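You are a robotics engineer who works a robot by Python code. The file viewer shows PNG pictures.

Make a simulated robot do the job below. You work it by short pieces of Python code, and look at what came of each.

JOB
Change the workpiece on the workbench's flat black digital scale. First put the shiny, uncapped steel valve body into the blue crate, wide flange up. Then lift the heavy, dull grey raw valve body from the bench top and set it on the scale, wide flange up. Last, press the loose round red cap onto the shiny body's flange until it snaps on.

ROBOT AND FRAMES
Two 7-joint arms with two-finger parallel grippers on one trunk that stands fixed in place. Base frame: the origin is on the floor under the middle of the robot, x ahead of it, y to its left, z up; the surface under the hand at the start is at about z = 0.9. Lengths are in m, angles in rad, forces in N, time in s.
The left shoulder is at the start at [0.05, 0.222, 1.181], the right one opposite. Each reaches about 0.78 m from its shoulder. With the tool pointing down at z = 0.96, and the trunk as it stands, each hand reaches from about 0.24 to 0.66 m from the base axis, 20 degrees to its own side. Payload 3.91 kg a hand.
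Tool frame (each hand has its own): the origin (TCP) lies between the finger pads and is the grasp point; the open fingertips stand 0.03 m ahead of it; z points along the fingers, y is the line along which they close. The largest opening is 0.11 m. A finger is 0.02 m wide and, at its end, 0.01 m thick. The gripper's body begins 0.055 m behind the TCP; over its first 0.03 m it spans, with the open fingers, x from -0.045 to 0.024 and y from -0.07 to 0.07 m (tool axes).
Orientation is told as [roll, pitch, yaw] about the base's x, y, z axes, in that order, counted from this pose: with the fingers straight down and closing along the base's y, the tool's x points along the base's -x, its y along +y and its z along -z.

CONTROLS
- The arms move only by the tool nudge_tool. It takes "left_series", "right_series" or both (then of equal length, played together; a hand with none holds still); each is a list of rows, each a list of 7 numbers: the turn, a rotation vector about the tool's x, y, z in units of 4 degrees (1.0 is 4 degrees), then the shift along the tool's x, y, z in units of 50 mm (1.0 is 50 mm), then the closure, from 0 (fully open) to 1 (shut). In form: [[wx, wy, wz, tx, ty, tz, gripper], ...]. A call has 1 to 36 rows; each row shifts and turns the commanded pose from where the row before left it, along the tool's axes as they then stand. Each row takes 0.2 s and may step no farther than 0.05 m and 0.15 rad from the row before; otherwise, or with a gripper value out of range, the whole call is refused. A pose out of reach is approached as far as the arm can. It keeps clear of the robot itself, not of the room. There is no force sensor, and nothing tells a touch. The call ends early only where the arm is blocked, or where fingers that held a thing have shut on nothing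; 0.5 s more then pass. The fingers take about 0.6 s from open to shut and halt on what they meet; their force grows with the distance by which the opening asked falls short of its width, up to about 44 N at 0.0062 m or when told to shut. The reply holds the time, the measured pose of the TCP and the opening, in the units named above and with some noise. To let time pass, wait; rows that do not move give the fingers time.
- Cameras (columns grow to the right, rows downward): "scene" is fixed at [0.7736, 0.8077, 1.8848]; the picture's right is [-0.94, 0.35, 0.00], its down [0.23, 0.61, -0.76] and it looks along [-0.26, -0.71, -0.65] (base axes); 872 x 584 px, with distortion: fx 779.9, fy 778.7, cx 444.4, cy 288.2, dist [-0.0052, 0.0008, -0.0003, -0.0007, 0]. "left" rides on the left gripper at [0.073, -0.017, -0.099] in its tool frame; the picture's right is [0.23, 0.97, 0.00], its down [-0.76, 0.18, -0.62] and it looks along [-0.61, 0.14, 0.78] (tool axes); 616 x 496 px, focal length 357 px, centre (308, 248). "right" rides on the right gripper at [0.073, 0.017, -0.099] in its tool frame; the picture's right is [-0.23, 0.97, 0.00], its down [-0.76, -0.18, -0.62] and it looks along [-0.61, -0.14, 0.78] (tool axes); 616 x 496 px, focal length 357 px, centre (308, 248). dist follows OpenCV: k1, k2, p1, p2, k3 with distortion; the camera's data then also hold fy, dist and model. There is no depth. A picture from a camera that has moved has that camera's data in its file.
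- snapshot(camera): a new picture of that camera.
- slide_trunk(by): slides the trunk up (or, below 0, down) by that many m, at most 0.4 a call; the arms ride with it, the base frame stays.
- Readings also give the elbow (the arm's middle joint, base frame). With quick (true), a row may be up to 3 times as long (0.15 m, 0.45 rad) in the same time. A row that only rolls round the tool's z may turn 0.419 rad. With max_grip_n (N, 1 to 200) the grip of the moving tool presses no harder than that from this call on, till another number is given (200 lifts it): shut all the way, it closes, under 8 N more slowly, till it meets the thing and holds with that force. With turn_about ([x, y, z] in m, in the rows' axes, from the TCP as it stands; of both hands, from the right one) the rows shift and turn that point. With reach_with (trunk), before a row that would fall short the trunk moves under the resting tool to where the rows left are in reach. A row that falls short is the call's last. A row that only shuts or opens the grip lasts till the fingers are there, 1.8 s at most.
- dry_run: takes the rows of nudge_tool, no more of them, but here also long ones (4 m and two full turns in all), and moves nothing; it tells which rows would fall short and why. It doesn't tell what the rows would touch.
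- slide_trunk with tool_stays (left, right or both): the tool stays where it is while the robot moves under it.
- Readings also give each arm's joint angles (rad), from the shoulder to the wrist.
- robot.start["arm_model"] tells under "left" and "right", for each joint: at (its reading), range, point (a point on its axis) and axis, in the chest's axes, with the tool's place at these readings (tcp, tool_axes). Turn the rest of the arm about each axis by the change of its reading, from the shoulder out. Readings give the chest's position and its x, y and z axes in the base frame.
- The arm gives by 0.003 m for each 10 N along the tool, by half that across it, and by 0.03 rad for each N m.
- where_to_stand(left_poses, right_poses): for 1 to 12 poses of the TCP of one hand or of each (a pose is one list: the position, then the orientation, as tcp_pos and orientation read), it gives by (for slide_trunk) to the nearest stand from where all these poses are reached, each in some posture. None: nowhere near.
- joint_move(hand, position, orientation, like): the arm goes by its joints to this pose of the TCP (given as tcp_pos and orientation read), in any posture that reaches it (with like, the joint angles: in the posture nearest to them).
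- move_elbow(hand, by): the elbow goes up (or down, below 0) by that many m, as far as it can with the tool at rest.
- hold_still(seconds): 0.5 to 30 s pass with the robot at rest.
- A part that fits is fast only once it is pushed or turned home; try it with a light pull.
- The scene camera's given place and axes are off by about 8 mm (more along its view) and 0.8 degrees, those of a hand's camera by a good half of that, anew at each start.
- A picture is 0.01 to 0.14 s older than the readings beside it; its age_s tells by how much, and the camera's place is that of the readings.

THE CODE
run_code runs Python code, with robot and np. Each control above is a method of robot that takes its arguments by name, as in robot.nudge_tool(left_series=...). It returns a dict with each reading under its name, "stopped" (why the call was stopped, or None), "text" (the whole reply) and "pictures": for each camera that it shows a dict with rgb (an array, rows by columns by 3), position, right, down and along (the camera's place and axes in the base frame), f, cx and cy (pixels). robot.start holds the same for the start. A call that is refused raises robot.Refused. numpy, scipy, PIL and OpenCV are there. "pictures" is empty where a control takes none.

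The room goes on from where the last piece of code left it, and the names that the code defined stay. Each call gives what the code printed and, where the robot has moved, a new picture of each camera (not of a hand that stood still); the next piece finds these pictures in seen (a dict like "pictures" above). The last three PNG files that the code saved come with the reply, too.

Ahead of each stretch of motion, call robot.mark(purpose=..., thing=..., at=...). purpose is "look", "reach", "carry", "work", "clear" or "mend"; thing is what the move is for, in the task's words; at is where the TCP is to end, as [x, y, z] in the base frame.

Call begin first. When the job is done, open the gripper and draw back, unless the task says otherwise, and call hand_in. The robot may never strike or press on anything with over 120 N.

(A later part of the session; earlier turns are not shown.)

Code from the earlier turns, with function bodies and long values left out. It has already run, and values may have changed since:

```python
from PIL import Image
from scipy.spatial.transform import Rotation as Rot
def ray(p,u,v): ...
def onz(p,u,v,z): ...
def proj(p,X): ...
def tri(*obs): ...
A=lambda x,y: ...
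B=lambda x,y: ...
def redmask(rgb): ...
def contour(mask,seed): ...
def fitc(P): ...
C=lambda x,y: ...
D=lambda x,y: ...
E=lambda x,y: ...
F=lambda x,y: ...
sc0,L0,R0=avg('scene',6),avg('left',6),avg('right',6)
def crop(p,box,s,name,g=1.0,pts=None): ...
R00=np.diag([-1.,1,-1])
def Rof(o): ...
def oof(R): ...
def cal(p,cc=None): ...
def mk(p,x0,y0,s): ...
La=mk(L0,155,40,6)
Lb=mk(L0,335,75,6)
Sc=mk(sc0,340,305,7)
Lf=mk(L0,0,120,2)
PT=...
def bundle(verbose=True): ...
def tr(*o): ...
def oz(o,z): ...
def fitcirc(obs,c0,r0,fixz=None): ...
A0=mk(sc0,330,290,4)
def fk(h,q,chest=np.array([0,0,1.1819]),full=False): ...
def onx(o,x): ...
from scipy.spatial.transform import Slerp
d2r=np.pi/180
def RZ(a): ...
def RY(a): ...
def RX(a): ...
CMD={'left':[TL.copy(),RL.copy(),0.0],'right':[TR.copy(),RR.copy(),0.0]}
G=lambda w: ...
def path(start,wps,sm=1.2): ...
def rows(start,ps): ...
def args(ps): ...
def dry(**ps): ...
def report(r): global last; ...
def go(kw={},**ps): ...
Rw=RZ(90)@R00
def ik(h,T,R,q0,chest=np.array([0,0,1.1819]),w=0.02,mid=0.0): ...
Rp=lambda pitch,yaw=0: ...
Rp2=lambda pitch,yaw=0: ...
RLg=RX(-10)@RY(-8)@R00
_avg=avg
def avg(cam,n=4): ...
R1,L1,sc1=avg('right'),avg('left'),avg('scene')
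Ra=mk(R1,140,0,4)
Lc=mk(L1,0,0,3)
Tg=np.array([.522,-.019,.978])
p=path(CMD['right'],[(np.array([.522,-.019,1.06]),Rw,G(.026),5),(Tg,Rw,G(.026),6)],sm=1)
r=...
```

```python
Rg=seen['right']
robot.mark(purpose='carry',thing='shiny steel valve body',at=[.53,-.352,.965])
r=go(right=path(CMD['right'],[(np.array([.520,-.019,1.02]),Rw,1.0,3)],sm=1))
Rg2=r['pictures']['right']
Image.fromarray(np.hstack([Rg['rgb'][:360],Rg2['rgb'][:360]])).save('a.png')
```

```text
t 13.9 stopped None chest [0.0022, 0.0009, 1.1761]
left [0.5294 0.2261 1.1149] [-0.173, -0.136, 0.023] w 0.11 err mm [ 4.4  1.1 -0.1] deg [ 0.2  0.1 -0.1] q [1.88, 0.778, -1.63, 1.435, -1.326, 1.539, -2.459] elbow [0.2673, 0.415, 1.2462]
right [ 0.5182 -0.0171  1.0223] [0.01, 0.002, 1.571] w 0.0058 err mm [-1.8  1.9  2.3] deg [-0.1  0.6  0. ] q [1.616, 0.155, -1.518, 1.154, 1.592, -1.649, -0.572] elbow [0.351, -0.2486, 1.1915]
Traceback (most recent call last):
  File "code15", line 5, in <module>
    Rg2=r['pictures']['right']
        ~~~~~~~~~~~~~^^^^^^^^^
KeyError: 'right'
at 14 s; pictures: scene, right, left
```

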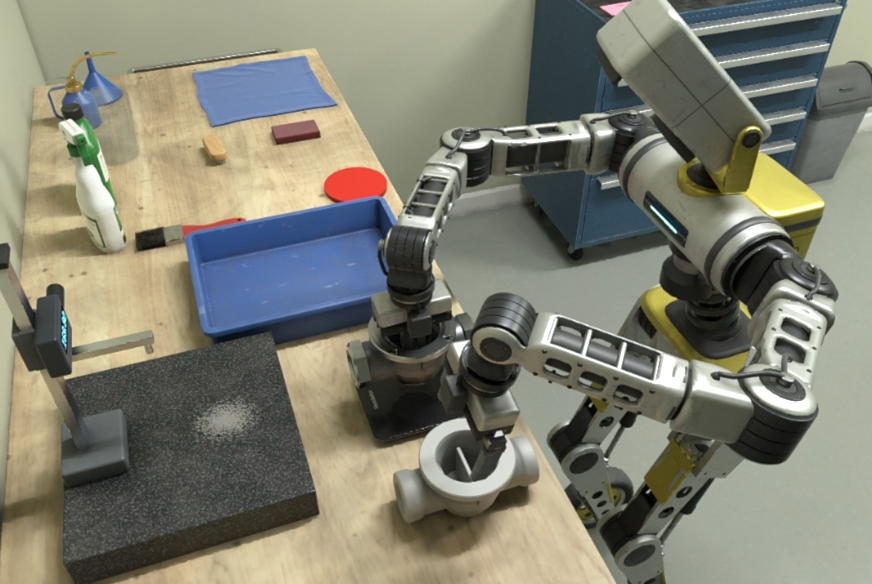

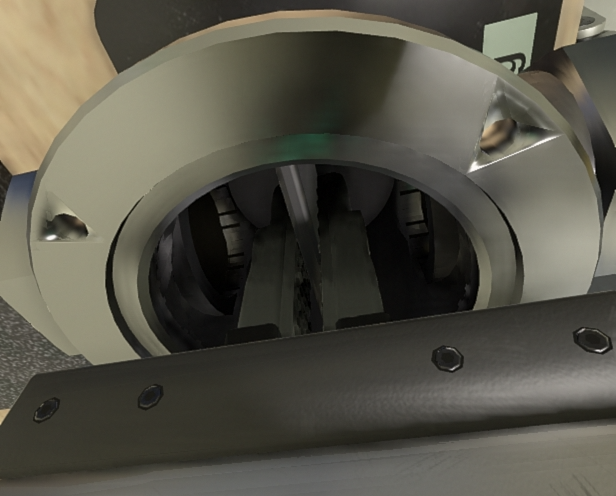

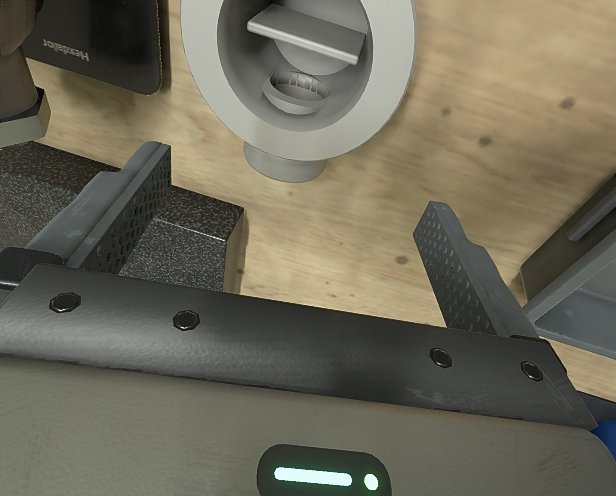

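```python
p=path(CMD['right'],[(np.array([.521,-.04,1.068]),RZ(85)@R00,1.0,3),(np.array([.53,-.351,1.068]),R00,1.0,13),(np.array([.53,-.351,.985]),R00,1.0,5)],sm=2)
robot.mark(purpose='carry',thing='shiny steel valve body',at=[.53,-.351,.964])
d=robot.dry_run(**args(dict(right=p)));print(d['text'])
if 'every row' in d['text']: r=go(right=p)
```

```text
every row is in reach
t 19.3 stopped None chest [0.0036, -0.0019, 1.1806]
left [0.5275 0.2239 1.1156] [-0.172, -0.136, 0.023] w 0.11 err mm [ 2.5 -1.1  0.6] deg [ 0.2  0.1 -0. ] q [1.874, 0.782, -1.632, 1.442, -1.33, 1.531, -2.457] elbow [0.2656, 0.4174, 1.2473]
right [ 0.5297 -0.3507  0.9831] [-0.004, 0.013, 0.005] w 0.0058 err mm [-0.3  0.3 -1.9] deg [-0.2  0.7  0.3] q [1.538, 0.881, -1.534, 1.271, 1.545, -1.587, 0.384] elbow [0.2553, -0.4391, 1.176]
at 19 s; pictures: scene, right
```

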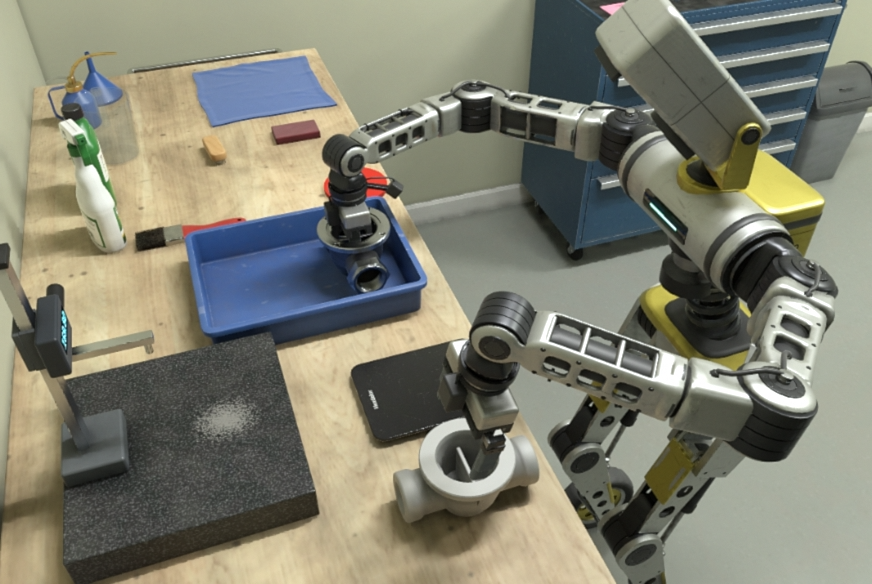

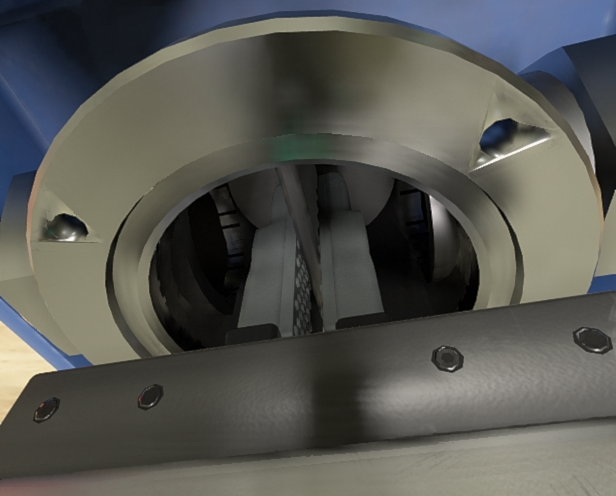

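```python
r=go(right=[[np.array([.53,-.351,z]),R00,1.0] for z in (.979,.972,.967,.963,.960)])
```

```text
t 20.8 stopped None chest [0.0022, -0.0015, 1.1784]
left [0.5276 0.2245 1.1139] [-0.172, -0.136, 0.023] w 0.11 err mm [ 2.6 -0.5 -1.1] deg [ 0.2  0.1 -0. ] q [1.876, 0.78, -1.632, 1.438, -1.328, 1.534, -2.457] elbow [0.2646, 0.4181, 1.2442]
right [ 0.5267 -0.3504  0.9641] [0.001, 0.003, -0.003] w 0.0058 err mm [-3.3  0.6  4.1] deg [ 0.1  0.2 -0.2] q [1.518, 0.887, -1.562, 1.278, 1.546, -1.531, 0.394] elbow [0.2508, -0.4412, 1.167]
at 21 s; pictures: scene, right
```

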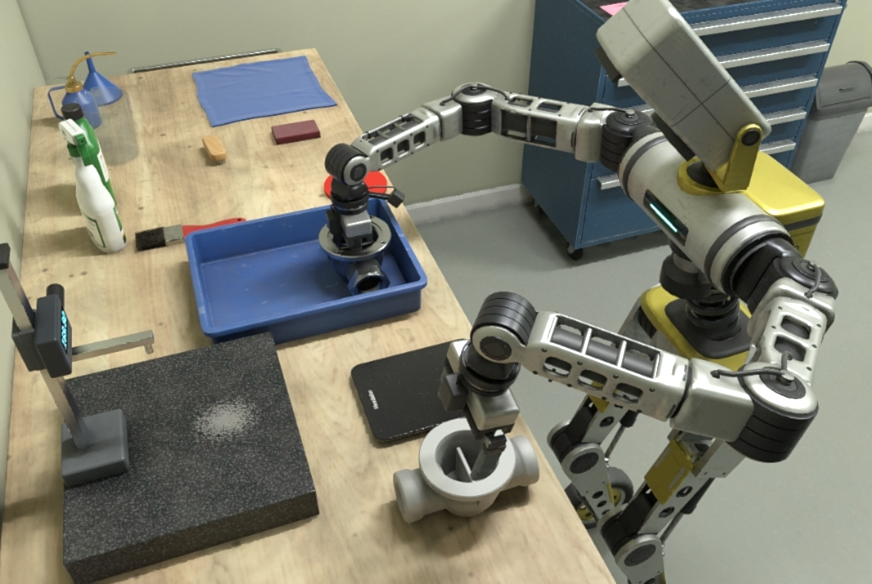

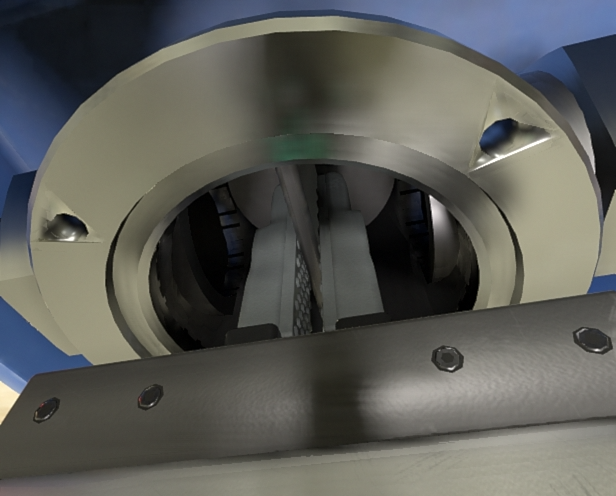

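```python
Rset=avg('right');set_read=last
robot.mark(purpose='clear',thing='shiny steel valve body',at=[.52,-.345,1.085])
T=CMD['right'][0]
p=[[T,R00,G(.026)]]+path([T,R00,G(.026)],[(np.array([.528,-.3505,1.045]),R00,G(.026),3),(np.array([.51,-.34,1.085]),R00,G(.026),2)],sm=1)
r=go(right=p)
R2,sc2=avg('right'),avg('scene')
```

```text
t 23.7 stopped None chest [-0.0001, -0.0003, 1.1812]
left [0.5252 0.2252 1.1147] [-0.173, -0.139, 0.022] w 0.11 err mm [ 0.2  0.2 -0.3] deg [ 0.2 -0.1 -0.1] q [1.873, 0.784, -1.634, 1.443, -1.33, 1.529, -2.457] elbow [0.2668, 0.418, 1.2444]
right [ 0.5097 -0.3393  1.0841] [0.001, 0.003, -0.003] w 0.0258 err mm [-0.3  0.7 -0.9] deg [ 0.1  0.2 -0.2] q [1.712, 0.897, -1.477, 1.337, 1.613, -1.794, 0.452] elbow [0.2466, -0.4421, 1.2114]
at 24 s; pictures: scene, right
```

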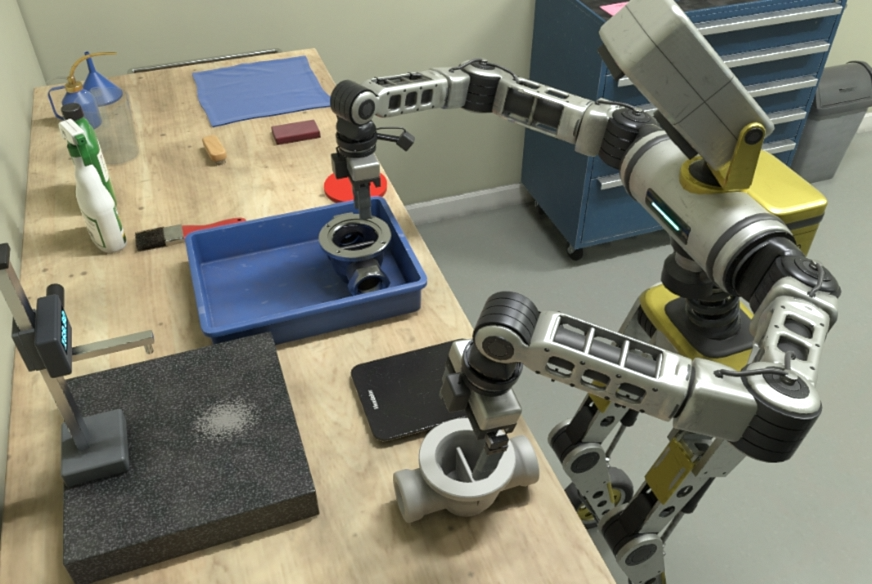

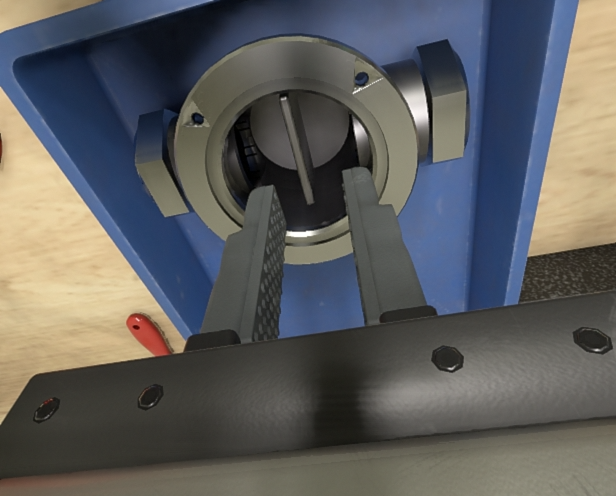

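```python
c=np.array([.5115,.1905,.938]);a=np.linspace(0,2*np.pi,60)
ring=lambda x,r:np.c_[np.full(60,c[0]+x),c[1]+r*np.cos(a),c[2]+r*np.sin(a)]
M=np.vstack([ring(s*x,r) for s in(1,-1) for x,r in((.077,.035),(.095,.035))])
crop(L0,(335,75,475,255),5,'a.png',1,proj(cal(L0),M))
crop(sc0,(385,410,550,530),6,'b.png',1,proj(cal(sc0),M))
crop(R1,(250,225,480,345),5,'c.png',1,proj(cal(R1),M))
c=np.array([.5105,.19,.938])
RRg=RX(12)@RY(-30)@R00
TLg=c+[.086,0,0]-.012*RLg[:,2];TRg=c+[-.086,0,0]-.014*RRg[:,2]
print(TLg,TRg)
up=np.array([0,0,.05]);dy=np.array([0,-.21,0])
dry(left=[[TLg-.1*RLg[:,2],RLg,0]]*2+[[TLg+d,RLg,0] for d in(0,up,up+dy,dy+[0,0,.016])],
    right=[[np.array([.42,0,1.07]),RX(6)@RY(-20)@R00,0],[TRg-.1*RRg[:,2],RRg,0]]+[[TRg+d,RRg,0] for d in(0,up,up+dy,dy+[0,0,.016])])
```

```text
[0.59482992 0.1920635  0.94970268] [0.4175     0.1874792  0.94985941]
left_series 6 max step 0.21 0.0
right_series 6 max step 0.352 0.364
every row is in reach
at 24 s; pictures: scene, a.png, b.png, c.png
```

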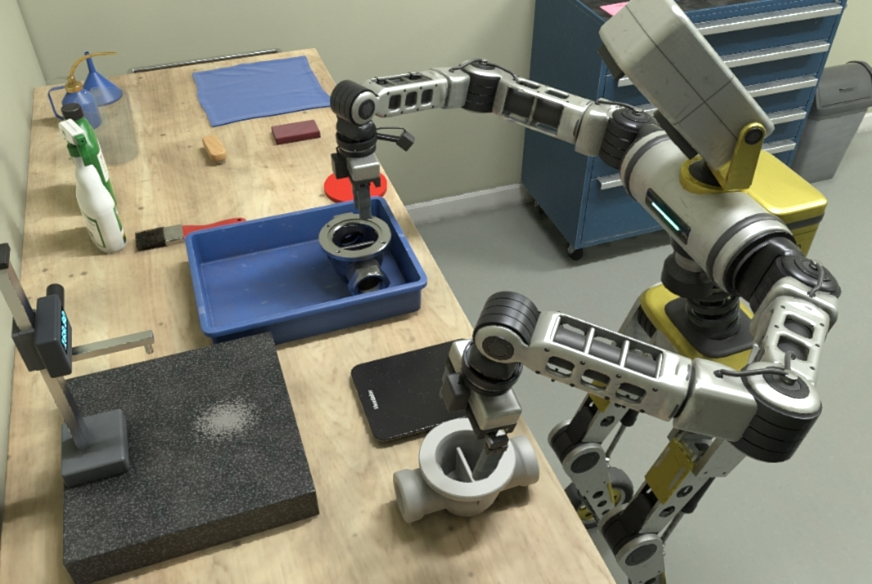

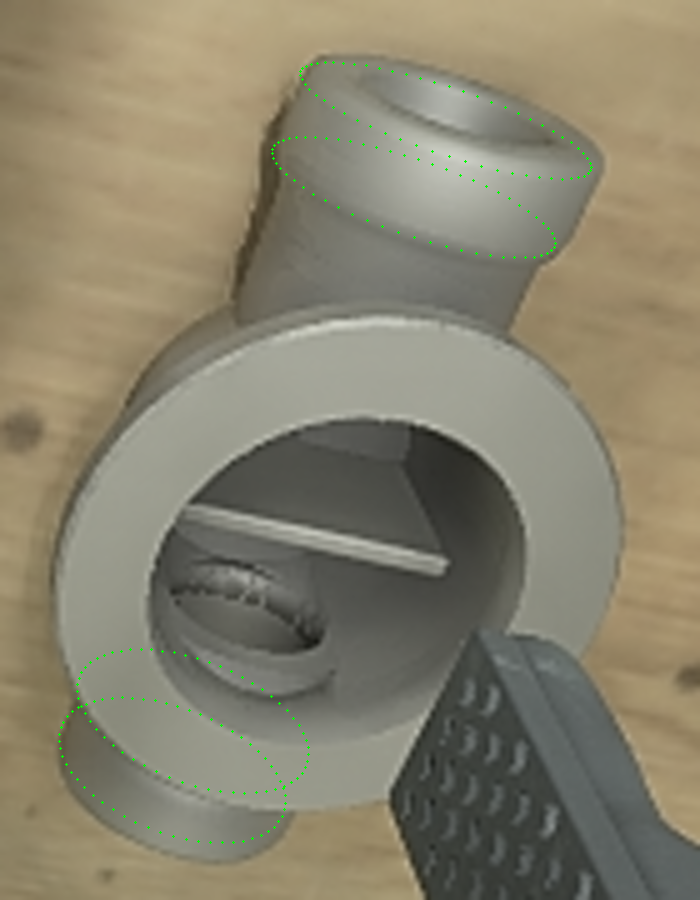

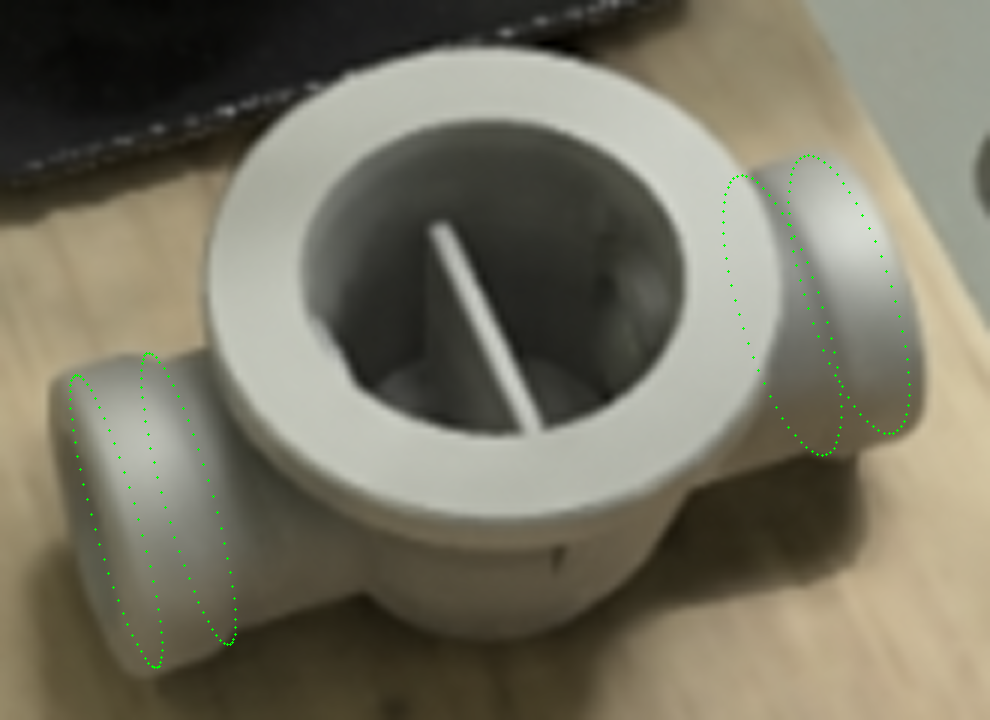

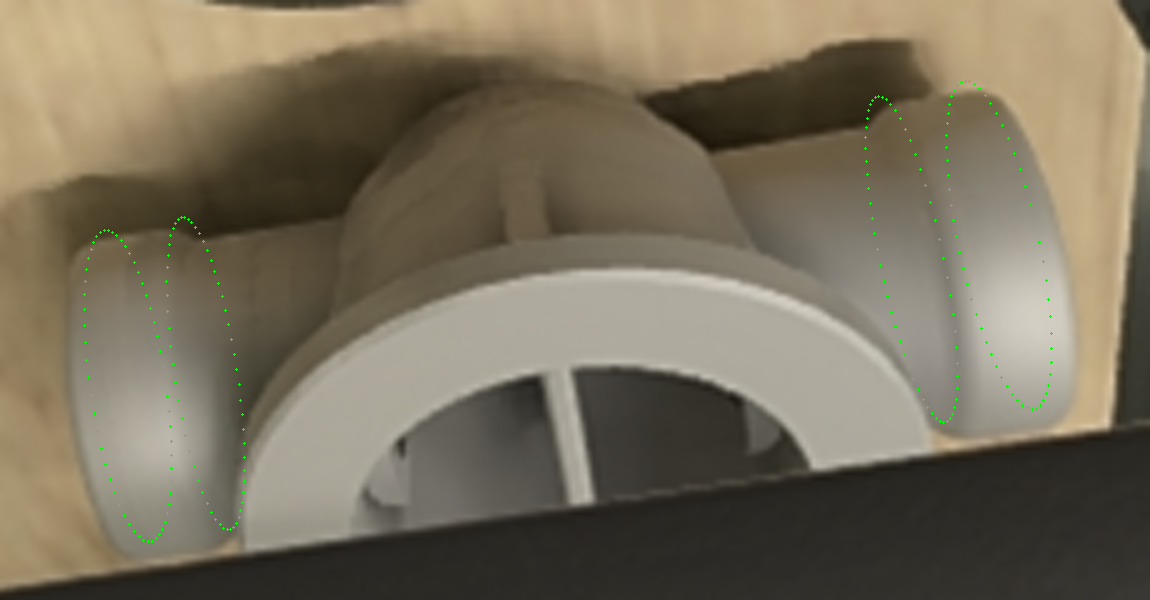

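```python
c=np.array([.5105,.190,.941])
RLg2=RX(-8)@RY(-6)@R00
TLg=c+[.088,0,0]-.016*RLg2[:,2];TRg=c+[-.088,0,0]-.013*RRg[:,2]
g=G(.104)
pR=path(CMD['right'],[(TRg-.10*RRg[:,2]+[0,-.02,0],RRg,g,12),(TRg-.05*RRg[:,2],RRg,g,2),(TRg,RRg,g,3)],sm=2)
pL=path(CMD['left'],[(CMD['left'][0],RLg,0,6),(TLg-.11*RLg2[:,2],RLg2,0,5),(TLg,RLg2,0,6)],sm=2)
dv=np.array([-.007,-.21,0])
d=robot.dry_run(**args(dict(left=pL+[[TLg+x,RLg2,0] for x in(up,up+dv,dv+[0,0,.016])],right=pR+[[TRg+x,RRg,0] for x in(up,up+dv,dv+[0,0,.016])])));print(d['text'])
if 'every row' in d['text']:
    robot.mark(purpose='reach',thing='dull grey raw valve body',at=TRg.tolist())
    r=go(left=pL,right=pR)
```

```text
every row is in reach
t 28.4 stopped None chest [-0.0009, -0.0006, 1.1784]
left [0.5976 0.1928 0.9559] [-0.145, -0.104, 0.017] w 0.11 err mm [ 0.8  0.6 -0.9] deg [-0.3 -0.   0.1] q [1.567, 0.497, -1.696, 1.031, -1.435, 1.299, -2.615] elbow [0.3217, 0.3476, 1.1743]
right [0.4157 0.1903 0.9512] [0.242, -0.506, -0.119] w 0.1026 err mm [-0.3  2.6 -0.8] deg [0.1 0.3 0.1] q [1.532, -0.253, -1.752, 1.422, 0.998, -1.295, 1.866] elbow [0.3312, -0.1281, 1.1616]
at 28 s; pictures: scene, right, left
```

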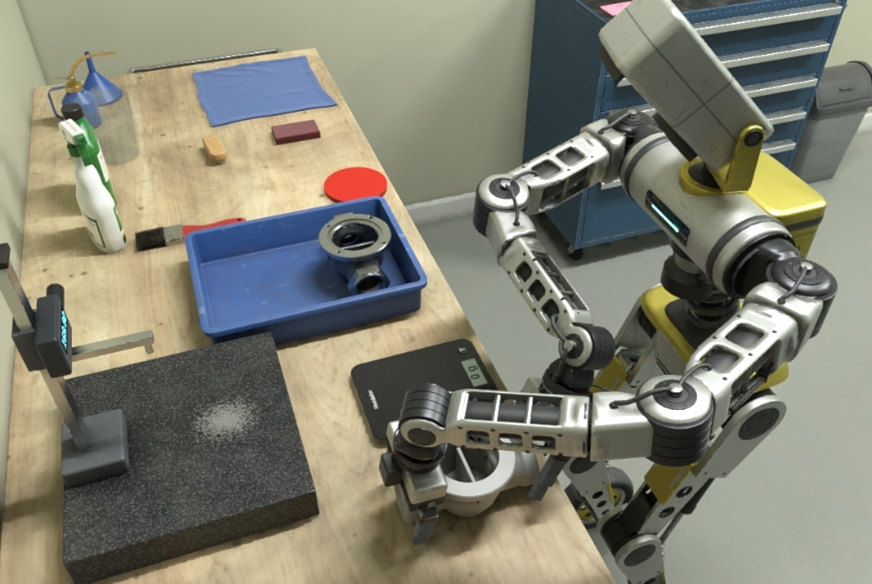

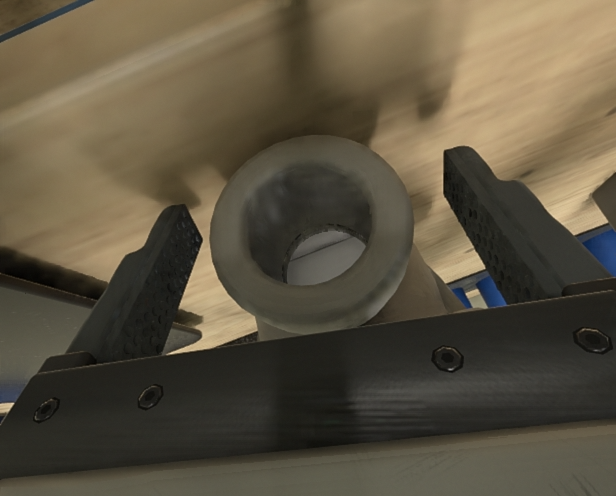

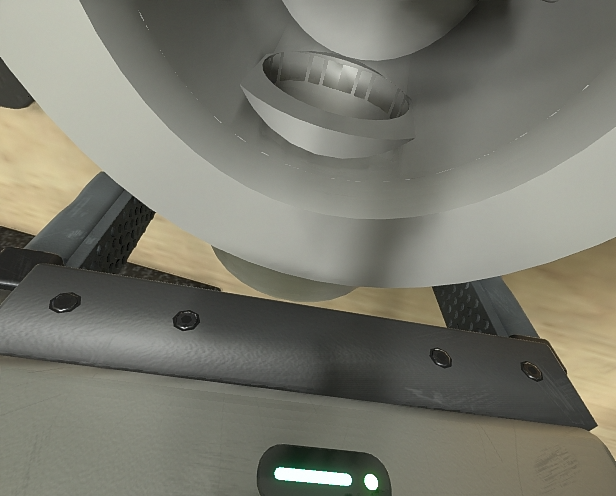

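```python
sc3=avg('scene',6)
CMD['right'][0]=TRg+[0,.002,0]
r=go(left=[[TLg,RLg2,1.0]]*2,right=[[TRg,RRg,1.0]]*2)
if all(.06<r[h+'_grip_width']<.08 for h in CMD):
    Ga=robot.snapshot(camera='right')['pictures']['right'];Gb=robot.snapshot(camera='left')['pictures']['left']
    robot.mark(purpose='carry',thing='dull grey raw valve body',at=(TRg+dv+[0,0,.017]).tolist())
    r=go(left=path(CMD['left'],[(TLg+[0,0,.045],RLg2,1,3)],sm=1),right=path(CMD['right'],[(TRg+[0,0,.045],RRg,1,3)],sm=1))
    Image.fromarray(np.hstack([Ga['rgb'],Gb['rgb']])).save('a.png')
```

```text
t 29.4 stopped None chest [-0.0005, -0.0004, 1.1784]
left [0.5976 0.1924 0.956 ] [-0.145, -0.104, 0.017] w 0.0711 err mm [ 0.8  0.2 -0.8] deg [-0.3 -0.   0.1] q [1.567, 0.499, -1.696, 1.035, -1.435, 1.297, -2.613] elbow [0.3217, 0.3476, 1.1743]
right [0.4163 0.1879 0.9521] [0.237, -0.513, -0.117] w 0.0701 err mm [0.3 0.2 0.1] deg [-0.2 -0.1  0. ] q [1.534, -0.253, -1.756, 1.431, 0.99, -1.3, 1.873] elbow [0.3312, -0.1281, 1.1616]
t 30.8 stopped None chest [0.0024, 0.002, 1.1785]
left [0.5986 0.1938 0.9947] [-0.147, -0.086, 0.033] w 0.0711 err mm [ 1.8  1.6 -7.1] deg [-0.4  1.   1. ] q [1.635, 0.51, -1.674, 1.052, -1.412, 1.381, -2.587] elbow [0.3186, 0.349, 1.1927]
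right [0.4145 0.1865 0.9926] [0.234, -0.498, -0.103] w 0.0701 err mm [-1.5 -1.2 -4.4] deg [-0.3  0.8  0.8] q [1.595, -0.227, -1.665, 1.471, 1.059, -1.365, 1.822] elbow [0.3334, -0.1346, 1.1814]
at 31 s; pictures: scene, right, left, a.png
```

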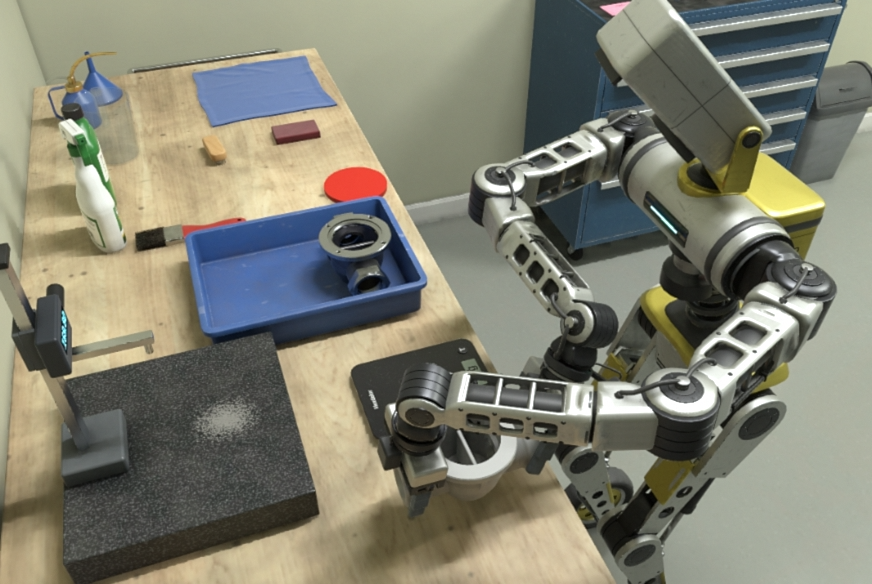

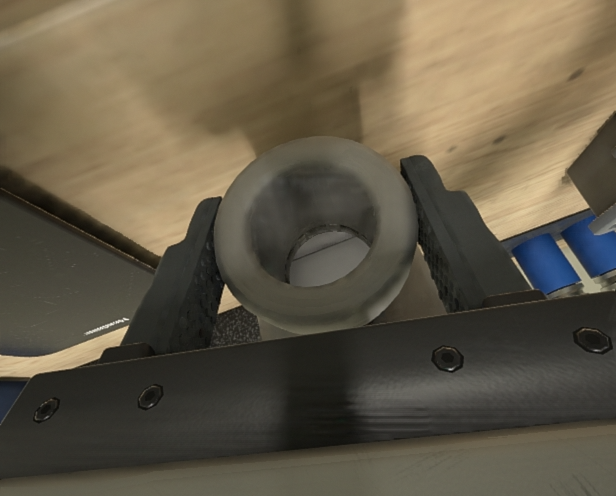

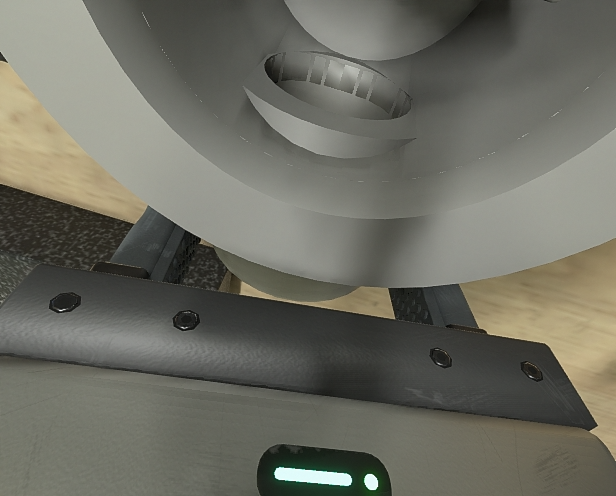

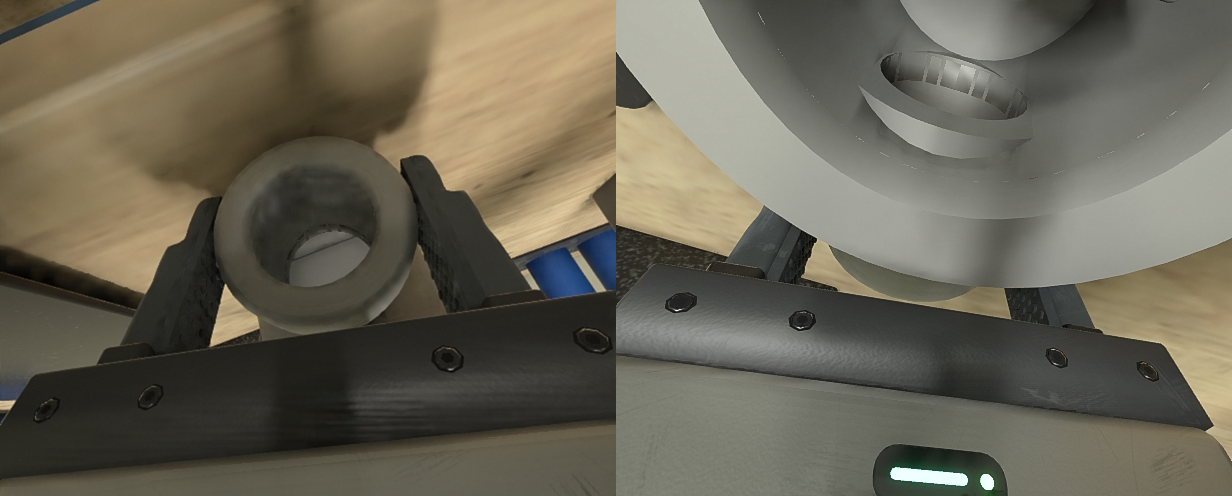

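```python
dv=np.array([-.003,-.21,0])
def both(wps,sm=1):
    return dict(left=path(CMD['left'],[(TLg+d,RLg2,g,n) for d,g,n in wps],sm),right=path(CMD['right'],[(TRg+d,RRg,g,n) for d,g,n in wps],sm))
ps=both([(dv+[0,0,.048],1,9),(dv+[0,0,.027],1,2),(dv+[0,0,.0145],1,3)],sm=2)
d=robot.dry_run(**args(ps));print(d['text'])
if 'every row' in d['text']:
    robot.mark(purpose='carry',thing='dull grey raw valve body',at=(TRg+dv+[0,0,.016]).tolist())
    r=go(**ps)
```

```text
every row is in reach
t 34.5 stopped None chest [0.0016, 0.0002, 1.1809]
left [ 0.5955 -0.0182  0.9763] [-0.151, -0.105, 0.022] w 0.0711 err mm [ 1.7 -0.4  5. ] deg [-0.6 -0.1  0.4] q [1.574, -0.054, -1.681, 0.677, -1.443, 1.323, -2.407] elbow [0.3445, 0.1871, 1.1809]
right [ 0.4139 -0.0237  0.9693] [0.251, -0.518, -0.123] w 0.0703 err mm [ 0.9 -1.4  2.8] deg [ 0.5 -0.5  0.1] q [1.578, 0.482, -1.765, 2.138, 0.899, -1.292, 1.848] elbow [0.324, -0.3431, 1.1798]
at 35 s; pictures: scene, right, left
```

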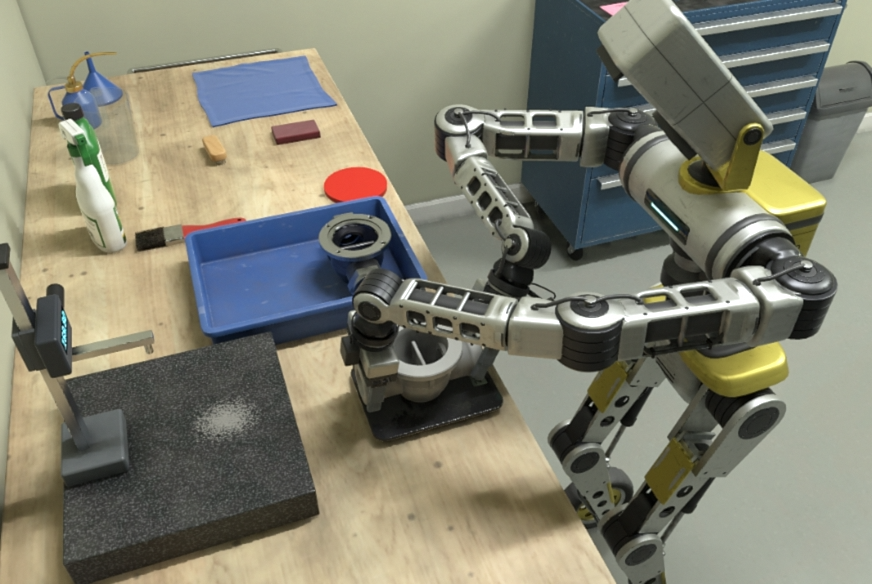

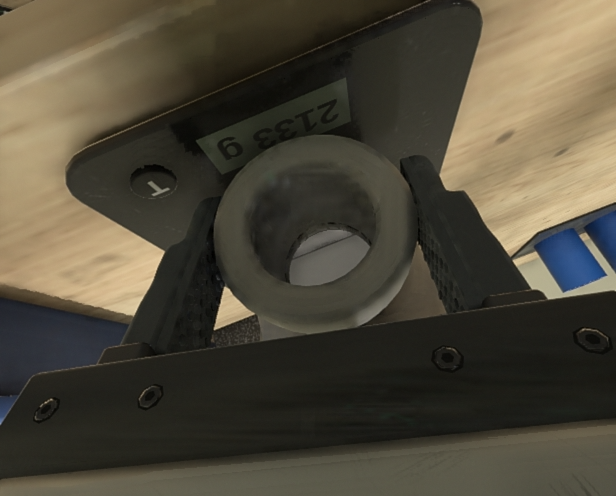

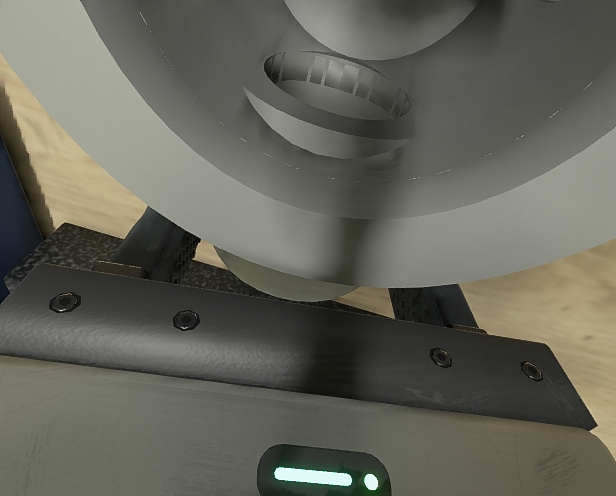

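```python
capc=np.array([.449,-.652]);zb=.896
az=-15;Rd=Rp(43,az);u=np.array([np.cos(az*d2r),np.sin(az*d2r),0])
ho=.0175
def Tdrag(s,z): return np.r_[capc,z]+s*u-Rd@[0,-ho-.01,.03]
g=G(2*ho)
route=[[TRg+dv+[0,0,.016]-.09*RRg[:,2],RRg,g],[np.array([.47,-.56,1.075]),Rd,g],[Tdrag(.092,.93),Rd,g],[Tdrag(.092,.899),Rd,g],[Tdrag(.04,.899),Rd,g],[Tdrag(.04,.93),Rd,g],
 [np.array([.30,-.642,.96]),Rp(80),g],[np.array([.29,-.642,.902]),Rp(90),g],[np.array([.32,-.642,.902]),Rp(90),g],[np.array([.32,-.62,1.04]),Rp(90),g],[np.array([.435,-.35,1.04]),Rp(85),g],[np.array([.435,-.35,1.015]),Rp(84),g],[np.array([.41,-.35,1.015]),Rp(84),g],[np.array([.505,-.35,1.04]),Rp(45),g]]
print([x[0].round(3) for x in route])
dry(right=route,left=[[TLg+dv+[0,0,.016]-.1*RLg2[:,2],RLg2,0]]+[[np.array([.47,.1,1.13]),RLg2,0]]*(len(route)-1))
print(oz((sc0,575,258),0),oz((sc0,545,225),0),oz((R0,27,78),.02))
```

```text
[array([ 0.368, -0.039,  1.044]), array([ 0.47 , -0.56 ,  1.075]), array([ 0.538, -0.676,  0.971]), array([ 0.538, -0.676,  0.94 ]), array([ 0.487, -0.662,  0.94 ]), array([ 0.487, -0.662,  0.971]), array([ 0.3  , -0.642,  0.96 ]), array([ 0.29 , -0.642,  0.902]), array([ 0.32 , -0.642,  0.902]), array([ 0.32, -0.62,  1.04]), array([ 0.435, -0.35 ,  1.04 ]), array([ 0.435, -0.35 ,  1.015]), array([ 0.41 , -0.35 ,  1.015]), array([ 0.505, -0.35 ,  1.04 ])]
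right_series 14 max step 0.5322 1.696
left_series 14 max step 0.1647 0.0
right hand would fall short: row 14 (row 14: joint 5 at its end (1 is at the shoulder); short by 0.072 m and 0.489 rad; another posture of the arm reaches the last pose; with reach_with the robot looks for a place from which the rows are in reach)
[-0.5126 -1.2112  0.    ] [-0.497  -1.4439  0.    ] [ 0.4327 -1.3125  0.02  ]
at 35 s; pictures: scene
```

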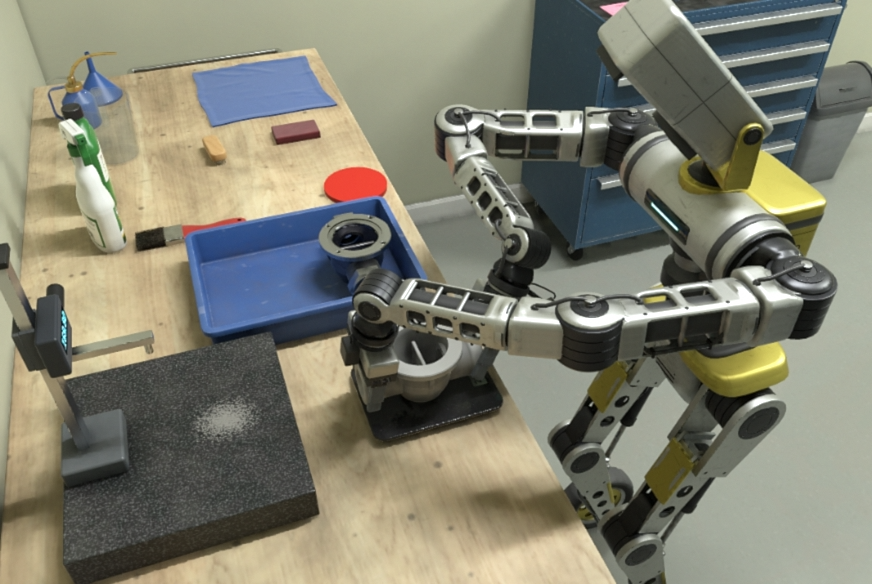

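```python
g1=G(.098)
robot.mark(purpose='clear',thing='dull grey raw valve body',at=route[0][0].tolist())
TLc,TRc=CMD['left'][0],CMD['right'][0]
pL=[[TLc,RLg2,g1]]+path([TLc,RLg2,g1],[(TLc-.10*RLg2[:,2],RLg2,g1,4)],1)
pR=[[TRc,RRg,g1]]+path([TRc,RRg,g1],[(TRc-.10*RRg[:,2],RRg,g1,4)],1)
r=go(left=pL,right=pR)
Rscale=avg('right',2);crop(Rscale,(0,0,616,380),2,'a.png')
if r['stopped'] is None:
    robot.mark(purpose='reach',thing='round red cap',at=route[3][0].tolist())
    pR=path(CMD['right'],[(np.array([.41,-.25,1.09]),Slerp([0,1],Rot.from_matrix([RRg,Rd]))(.4).as_matrix(),g,6),(route[1][0],Rd,g,9)],1)
    pL=path(CMD['left'],[(np.array([.47,.12,1.13]),RLg2,g1,8),(np.array([.47,.12,1.13]),RLg2,g1,7)],1)
    r=go(left=pL,right=pR)
```

```text
t 36.5 stopped None chest [0.0012, -0.001, 1.1788]
left [ 0.5848 -0.0015  1.0686] [-0.143, -0.107, 0.016] w 0.0979 err mm [ 1.4  2.4 -1.1] deg [-0.1 -0.2  0.1] q [1.742, 0.021, -1.63, 0.784, -1.382, 1.478, -2.372] elbow [0.3424, 0.2125, 1.2287]
right [ 0.3636 -0.0403  1.0529] [0.243, -0.508, -0.119] w 0.0981 err mm [0.6 0.  1.7] deg [0.1 0.2 0.1] q [1.759, 0.552, -1.599, 2.339, 1.18, -1.443, 1.888] elbow [0.3076, -0.3609, 1.2283]
t 40.2 stopped None chest [-0.0008, 0.0005, 1.1812]
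left [0.4687 0.1208 1.1299] [-0.143, -0.105, 0.016] w 0.0979 err mm [-1.3  0.8 -0.1] deg [-0.1 -0.1  0.1] q [1.911, 0.628, -1.587, 1.644, -1.3, 1.557, -2.1] elbow [0.2875, 0.3816, 1.2651]
right [ 0.4685 -0.5597  1.0736] [0.75, 0.004, -1.836] w 0.036 err mm [-1.5  0.3 -1.4] deg [ 0.2 -0.  -0.2] q [1.548, 1.62, -1.45, 1.665, 1.332, -0.958, 1.95] elbow [0.0513, -0.5209, 1.1847]
at 40 s; pictures: scene, right, left, a.png
```

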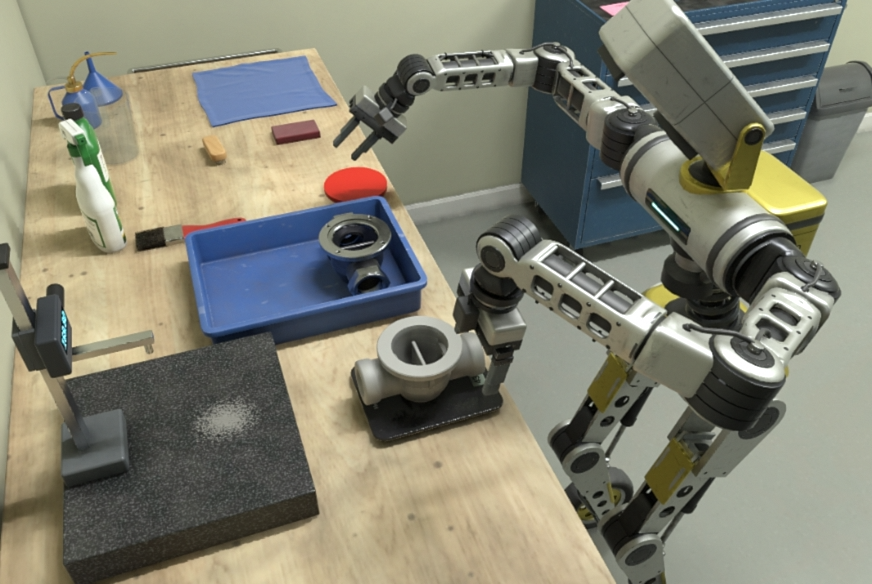

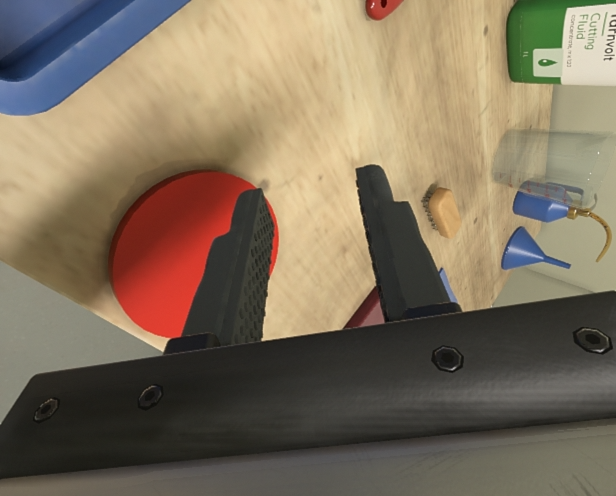

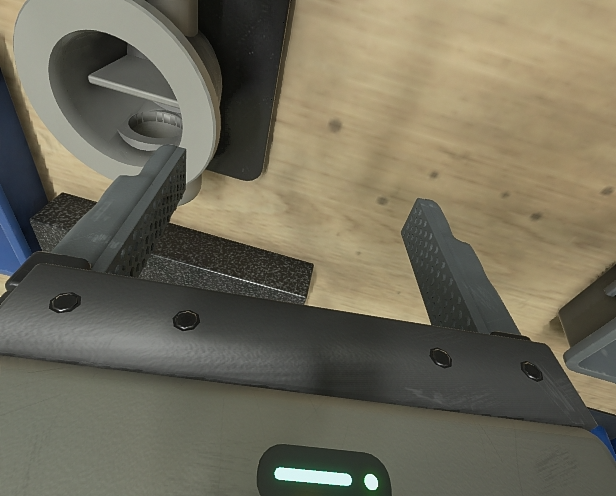

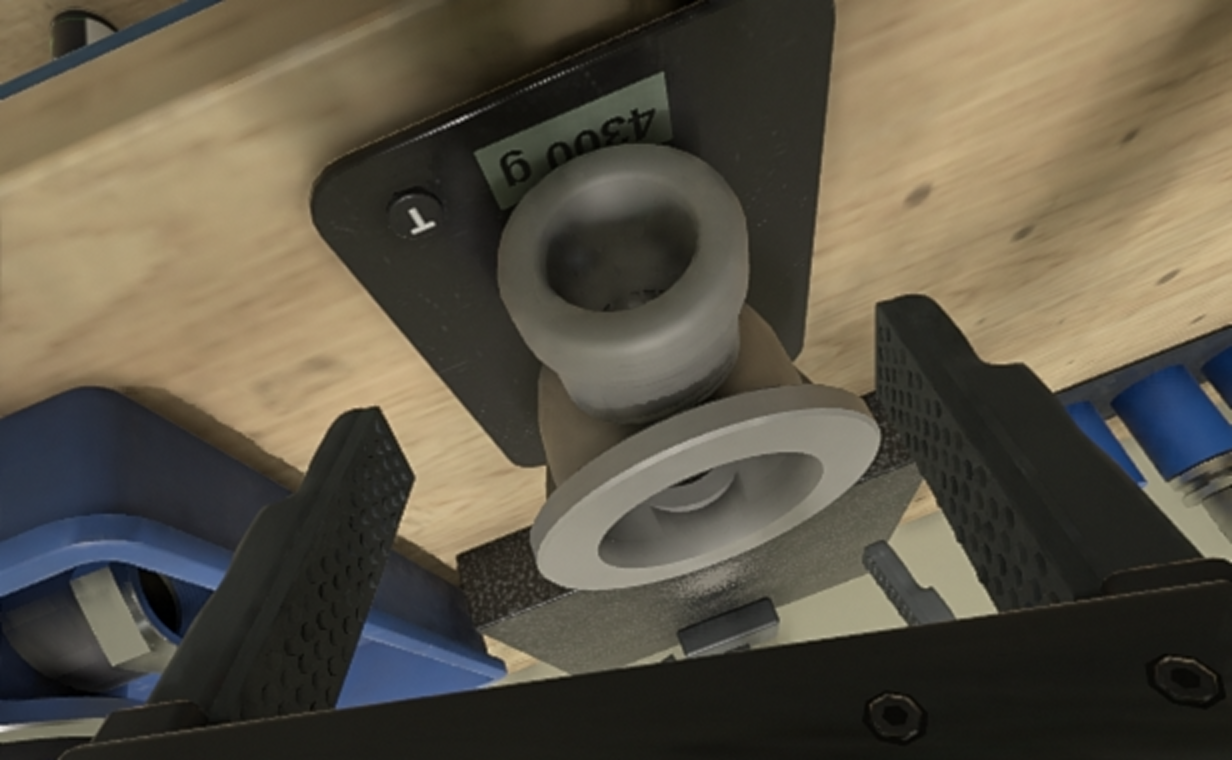

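```python
R3,sc4=avg('right',6),avg('scene',6);read3=last
crop(R3,(90,140,440,370),4,'a.png',.8)
crop(R2,(110,20,480,360),3,'b.png',.8)
crop(sc4,(305,90,425,300),6,'c.png',.8)
```

```text
at 40 s; pictures: a.png, b.png, c.png
```

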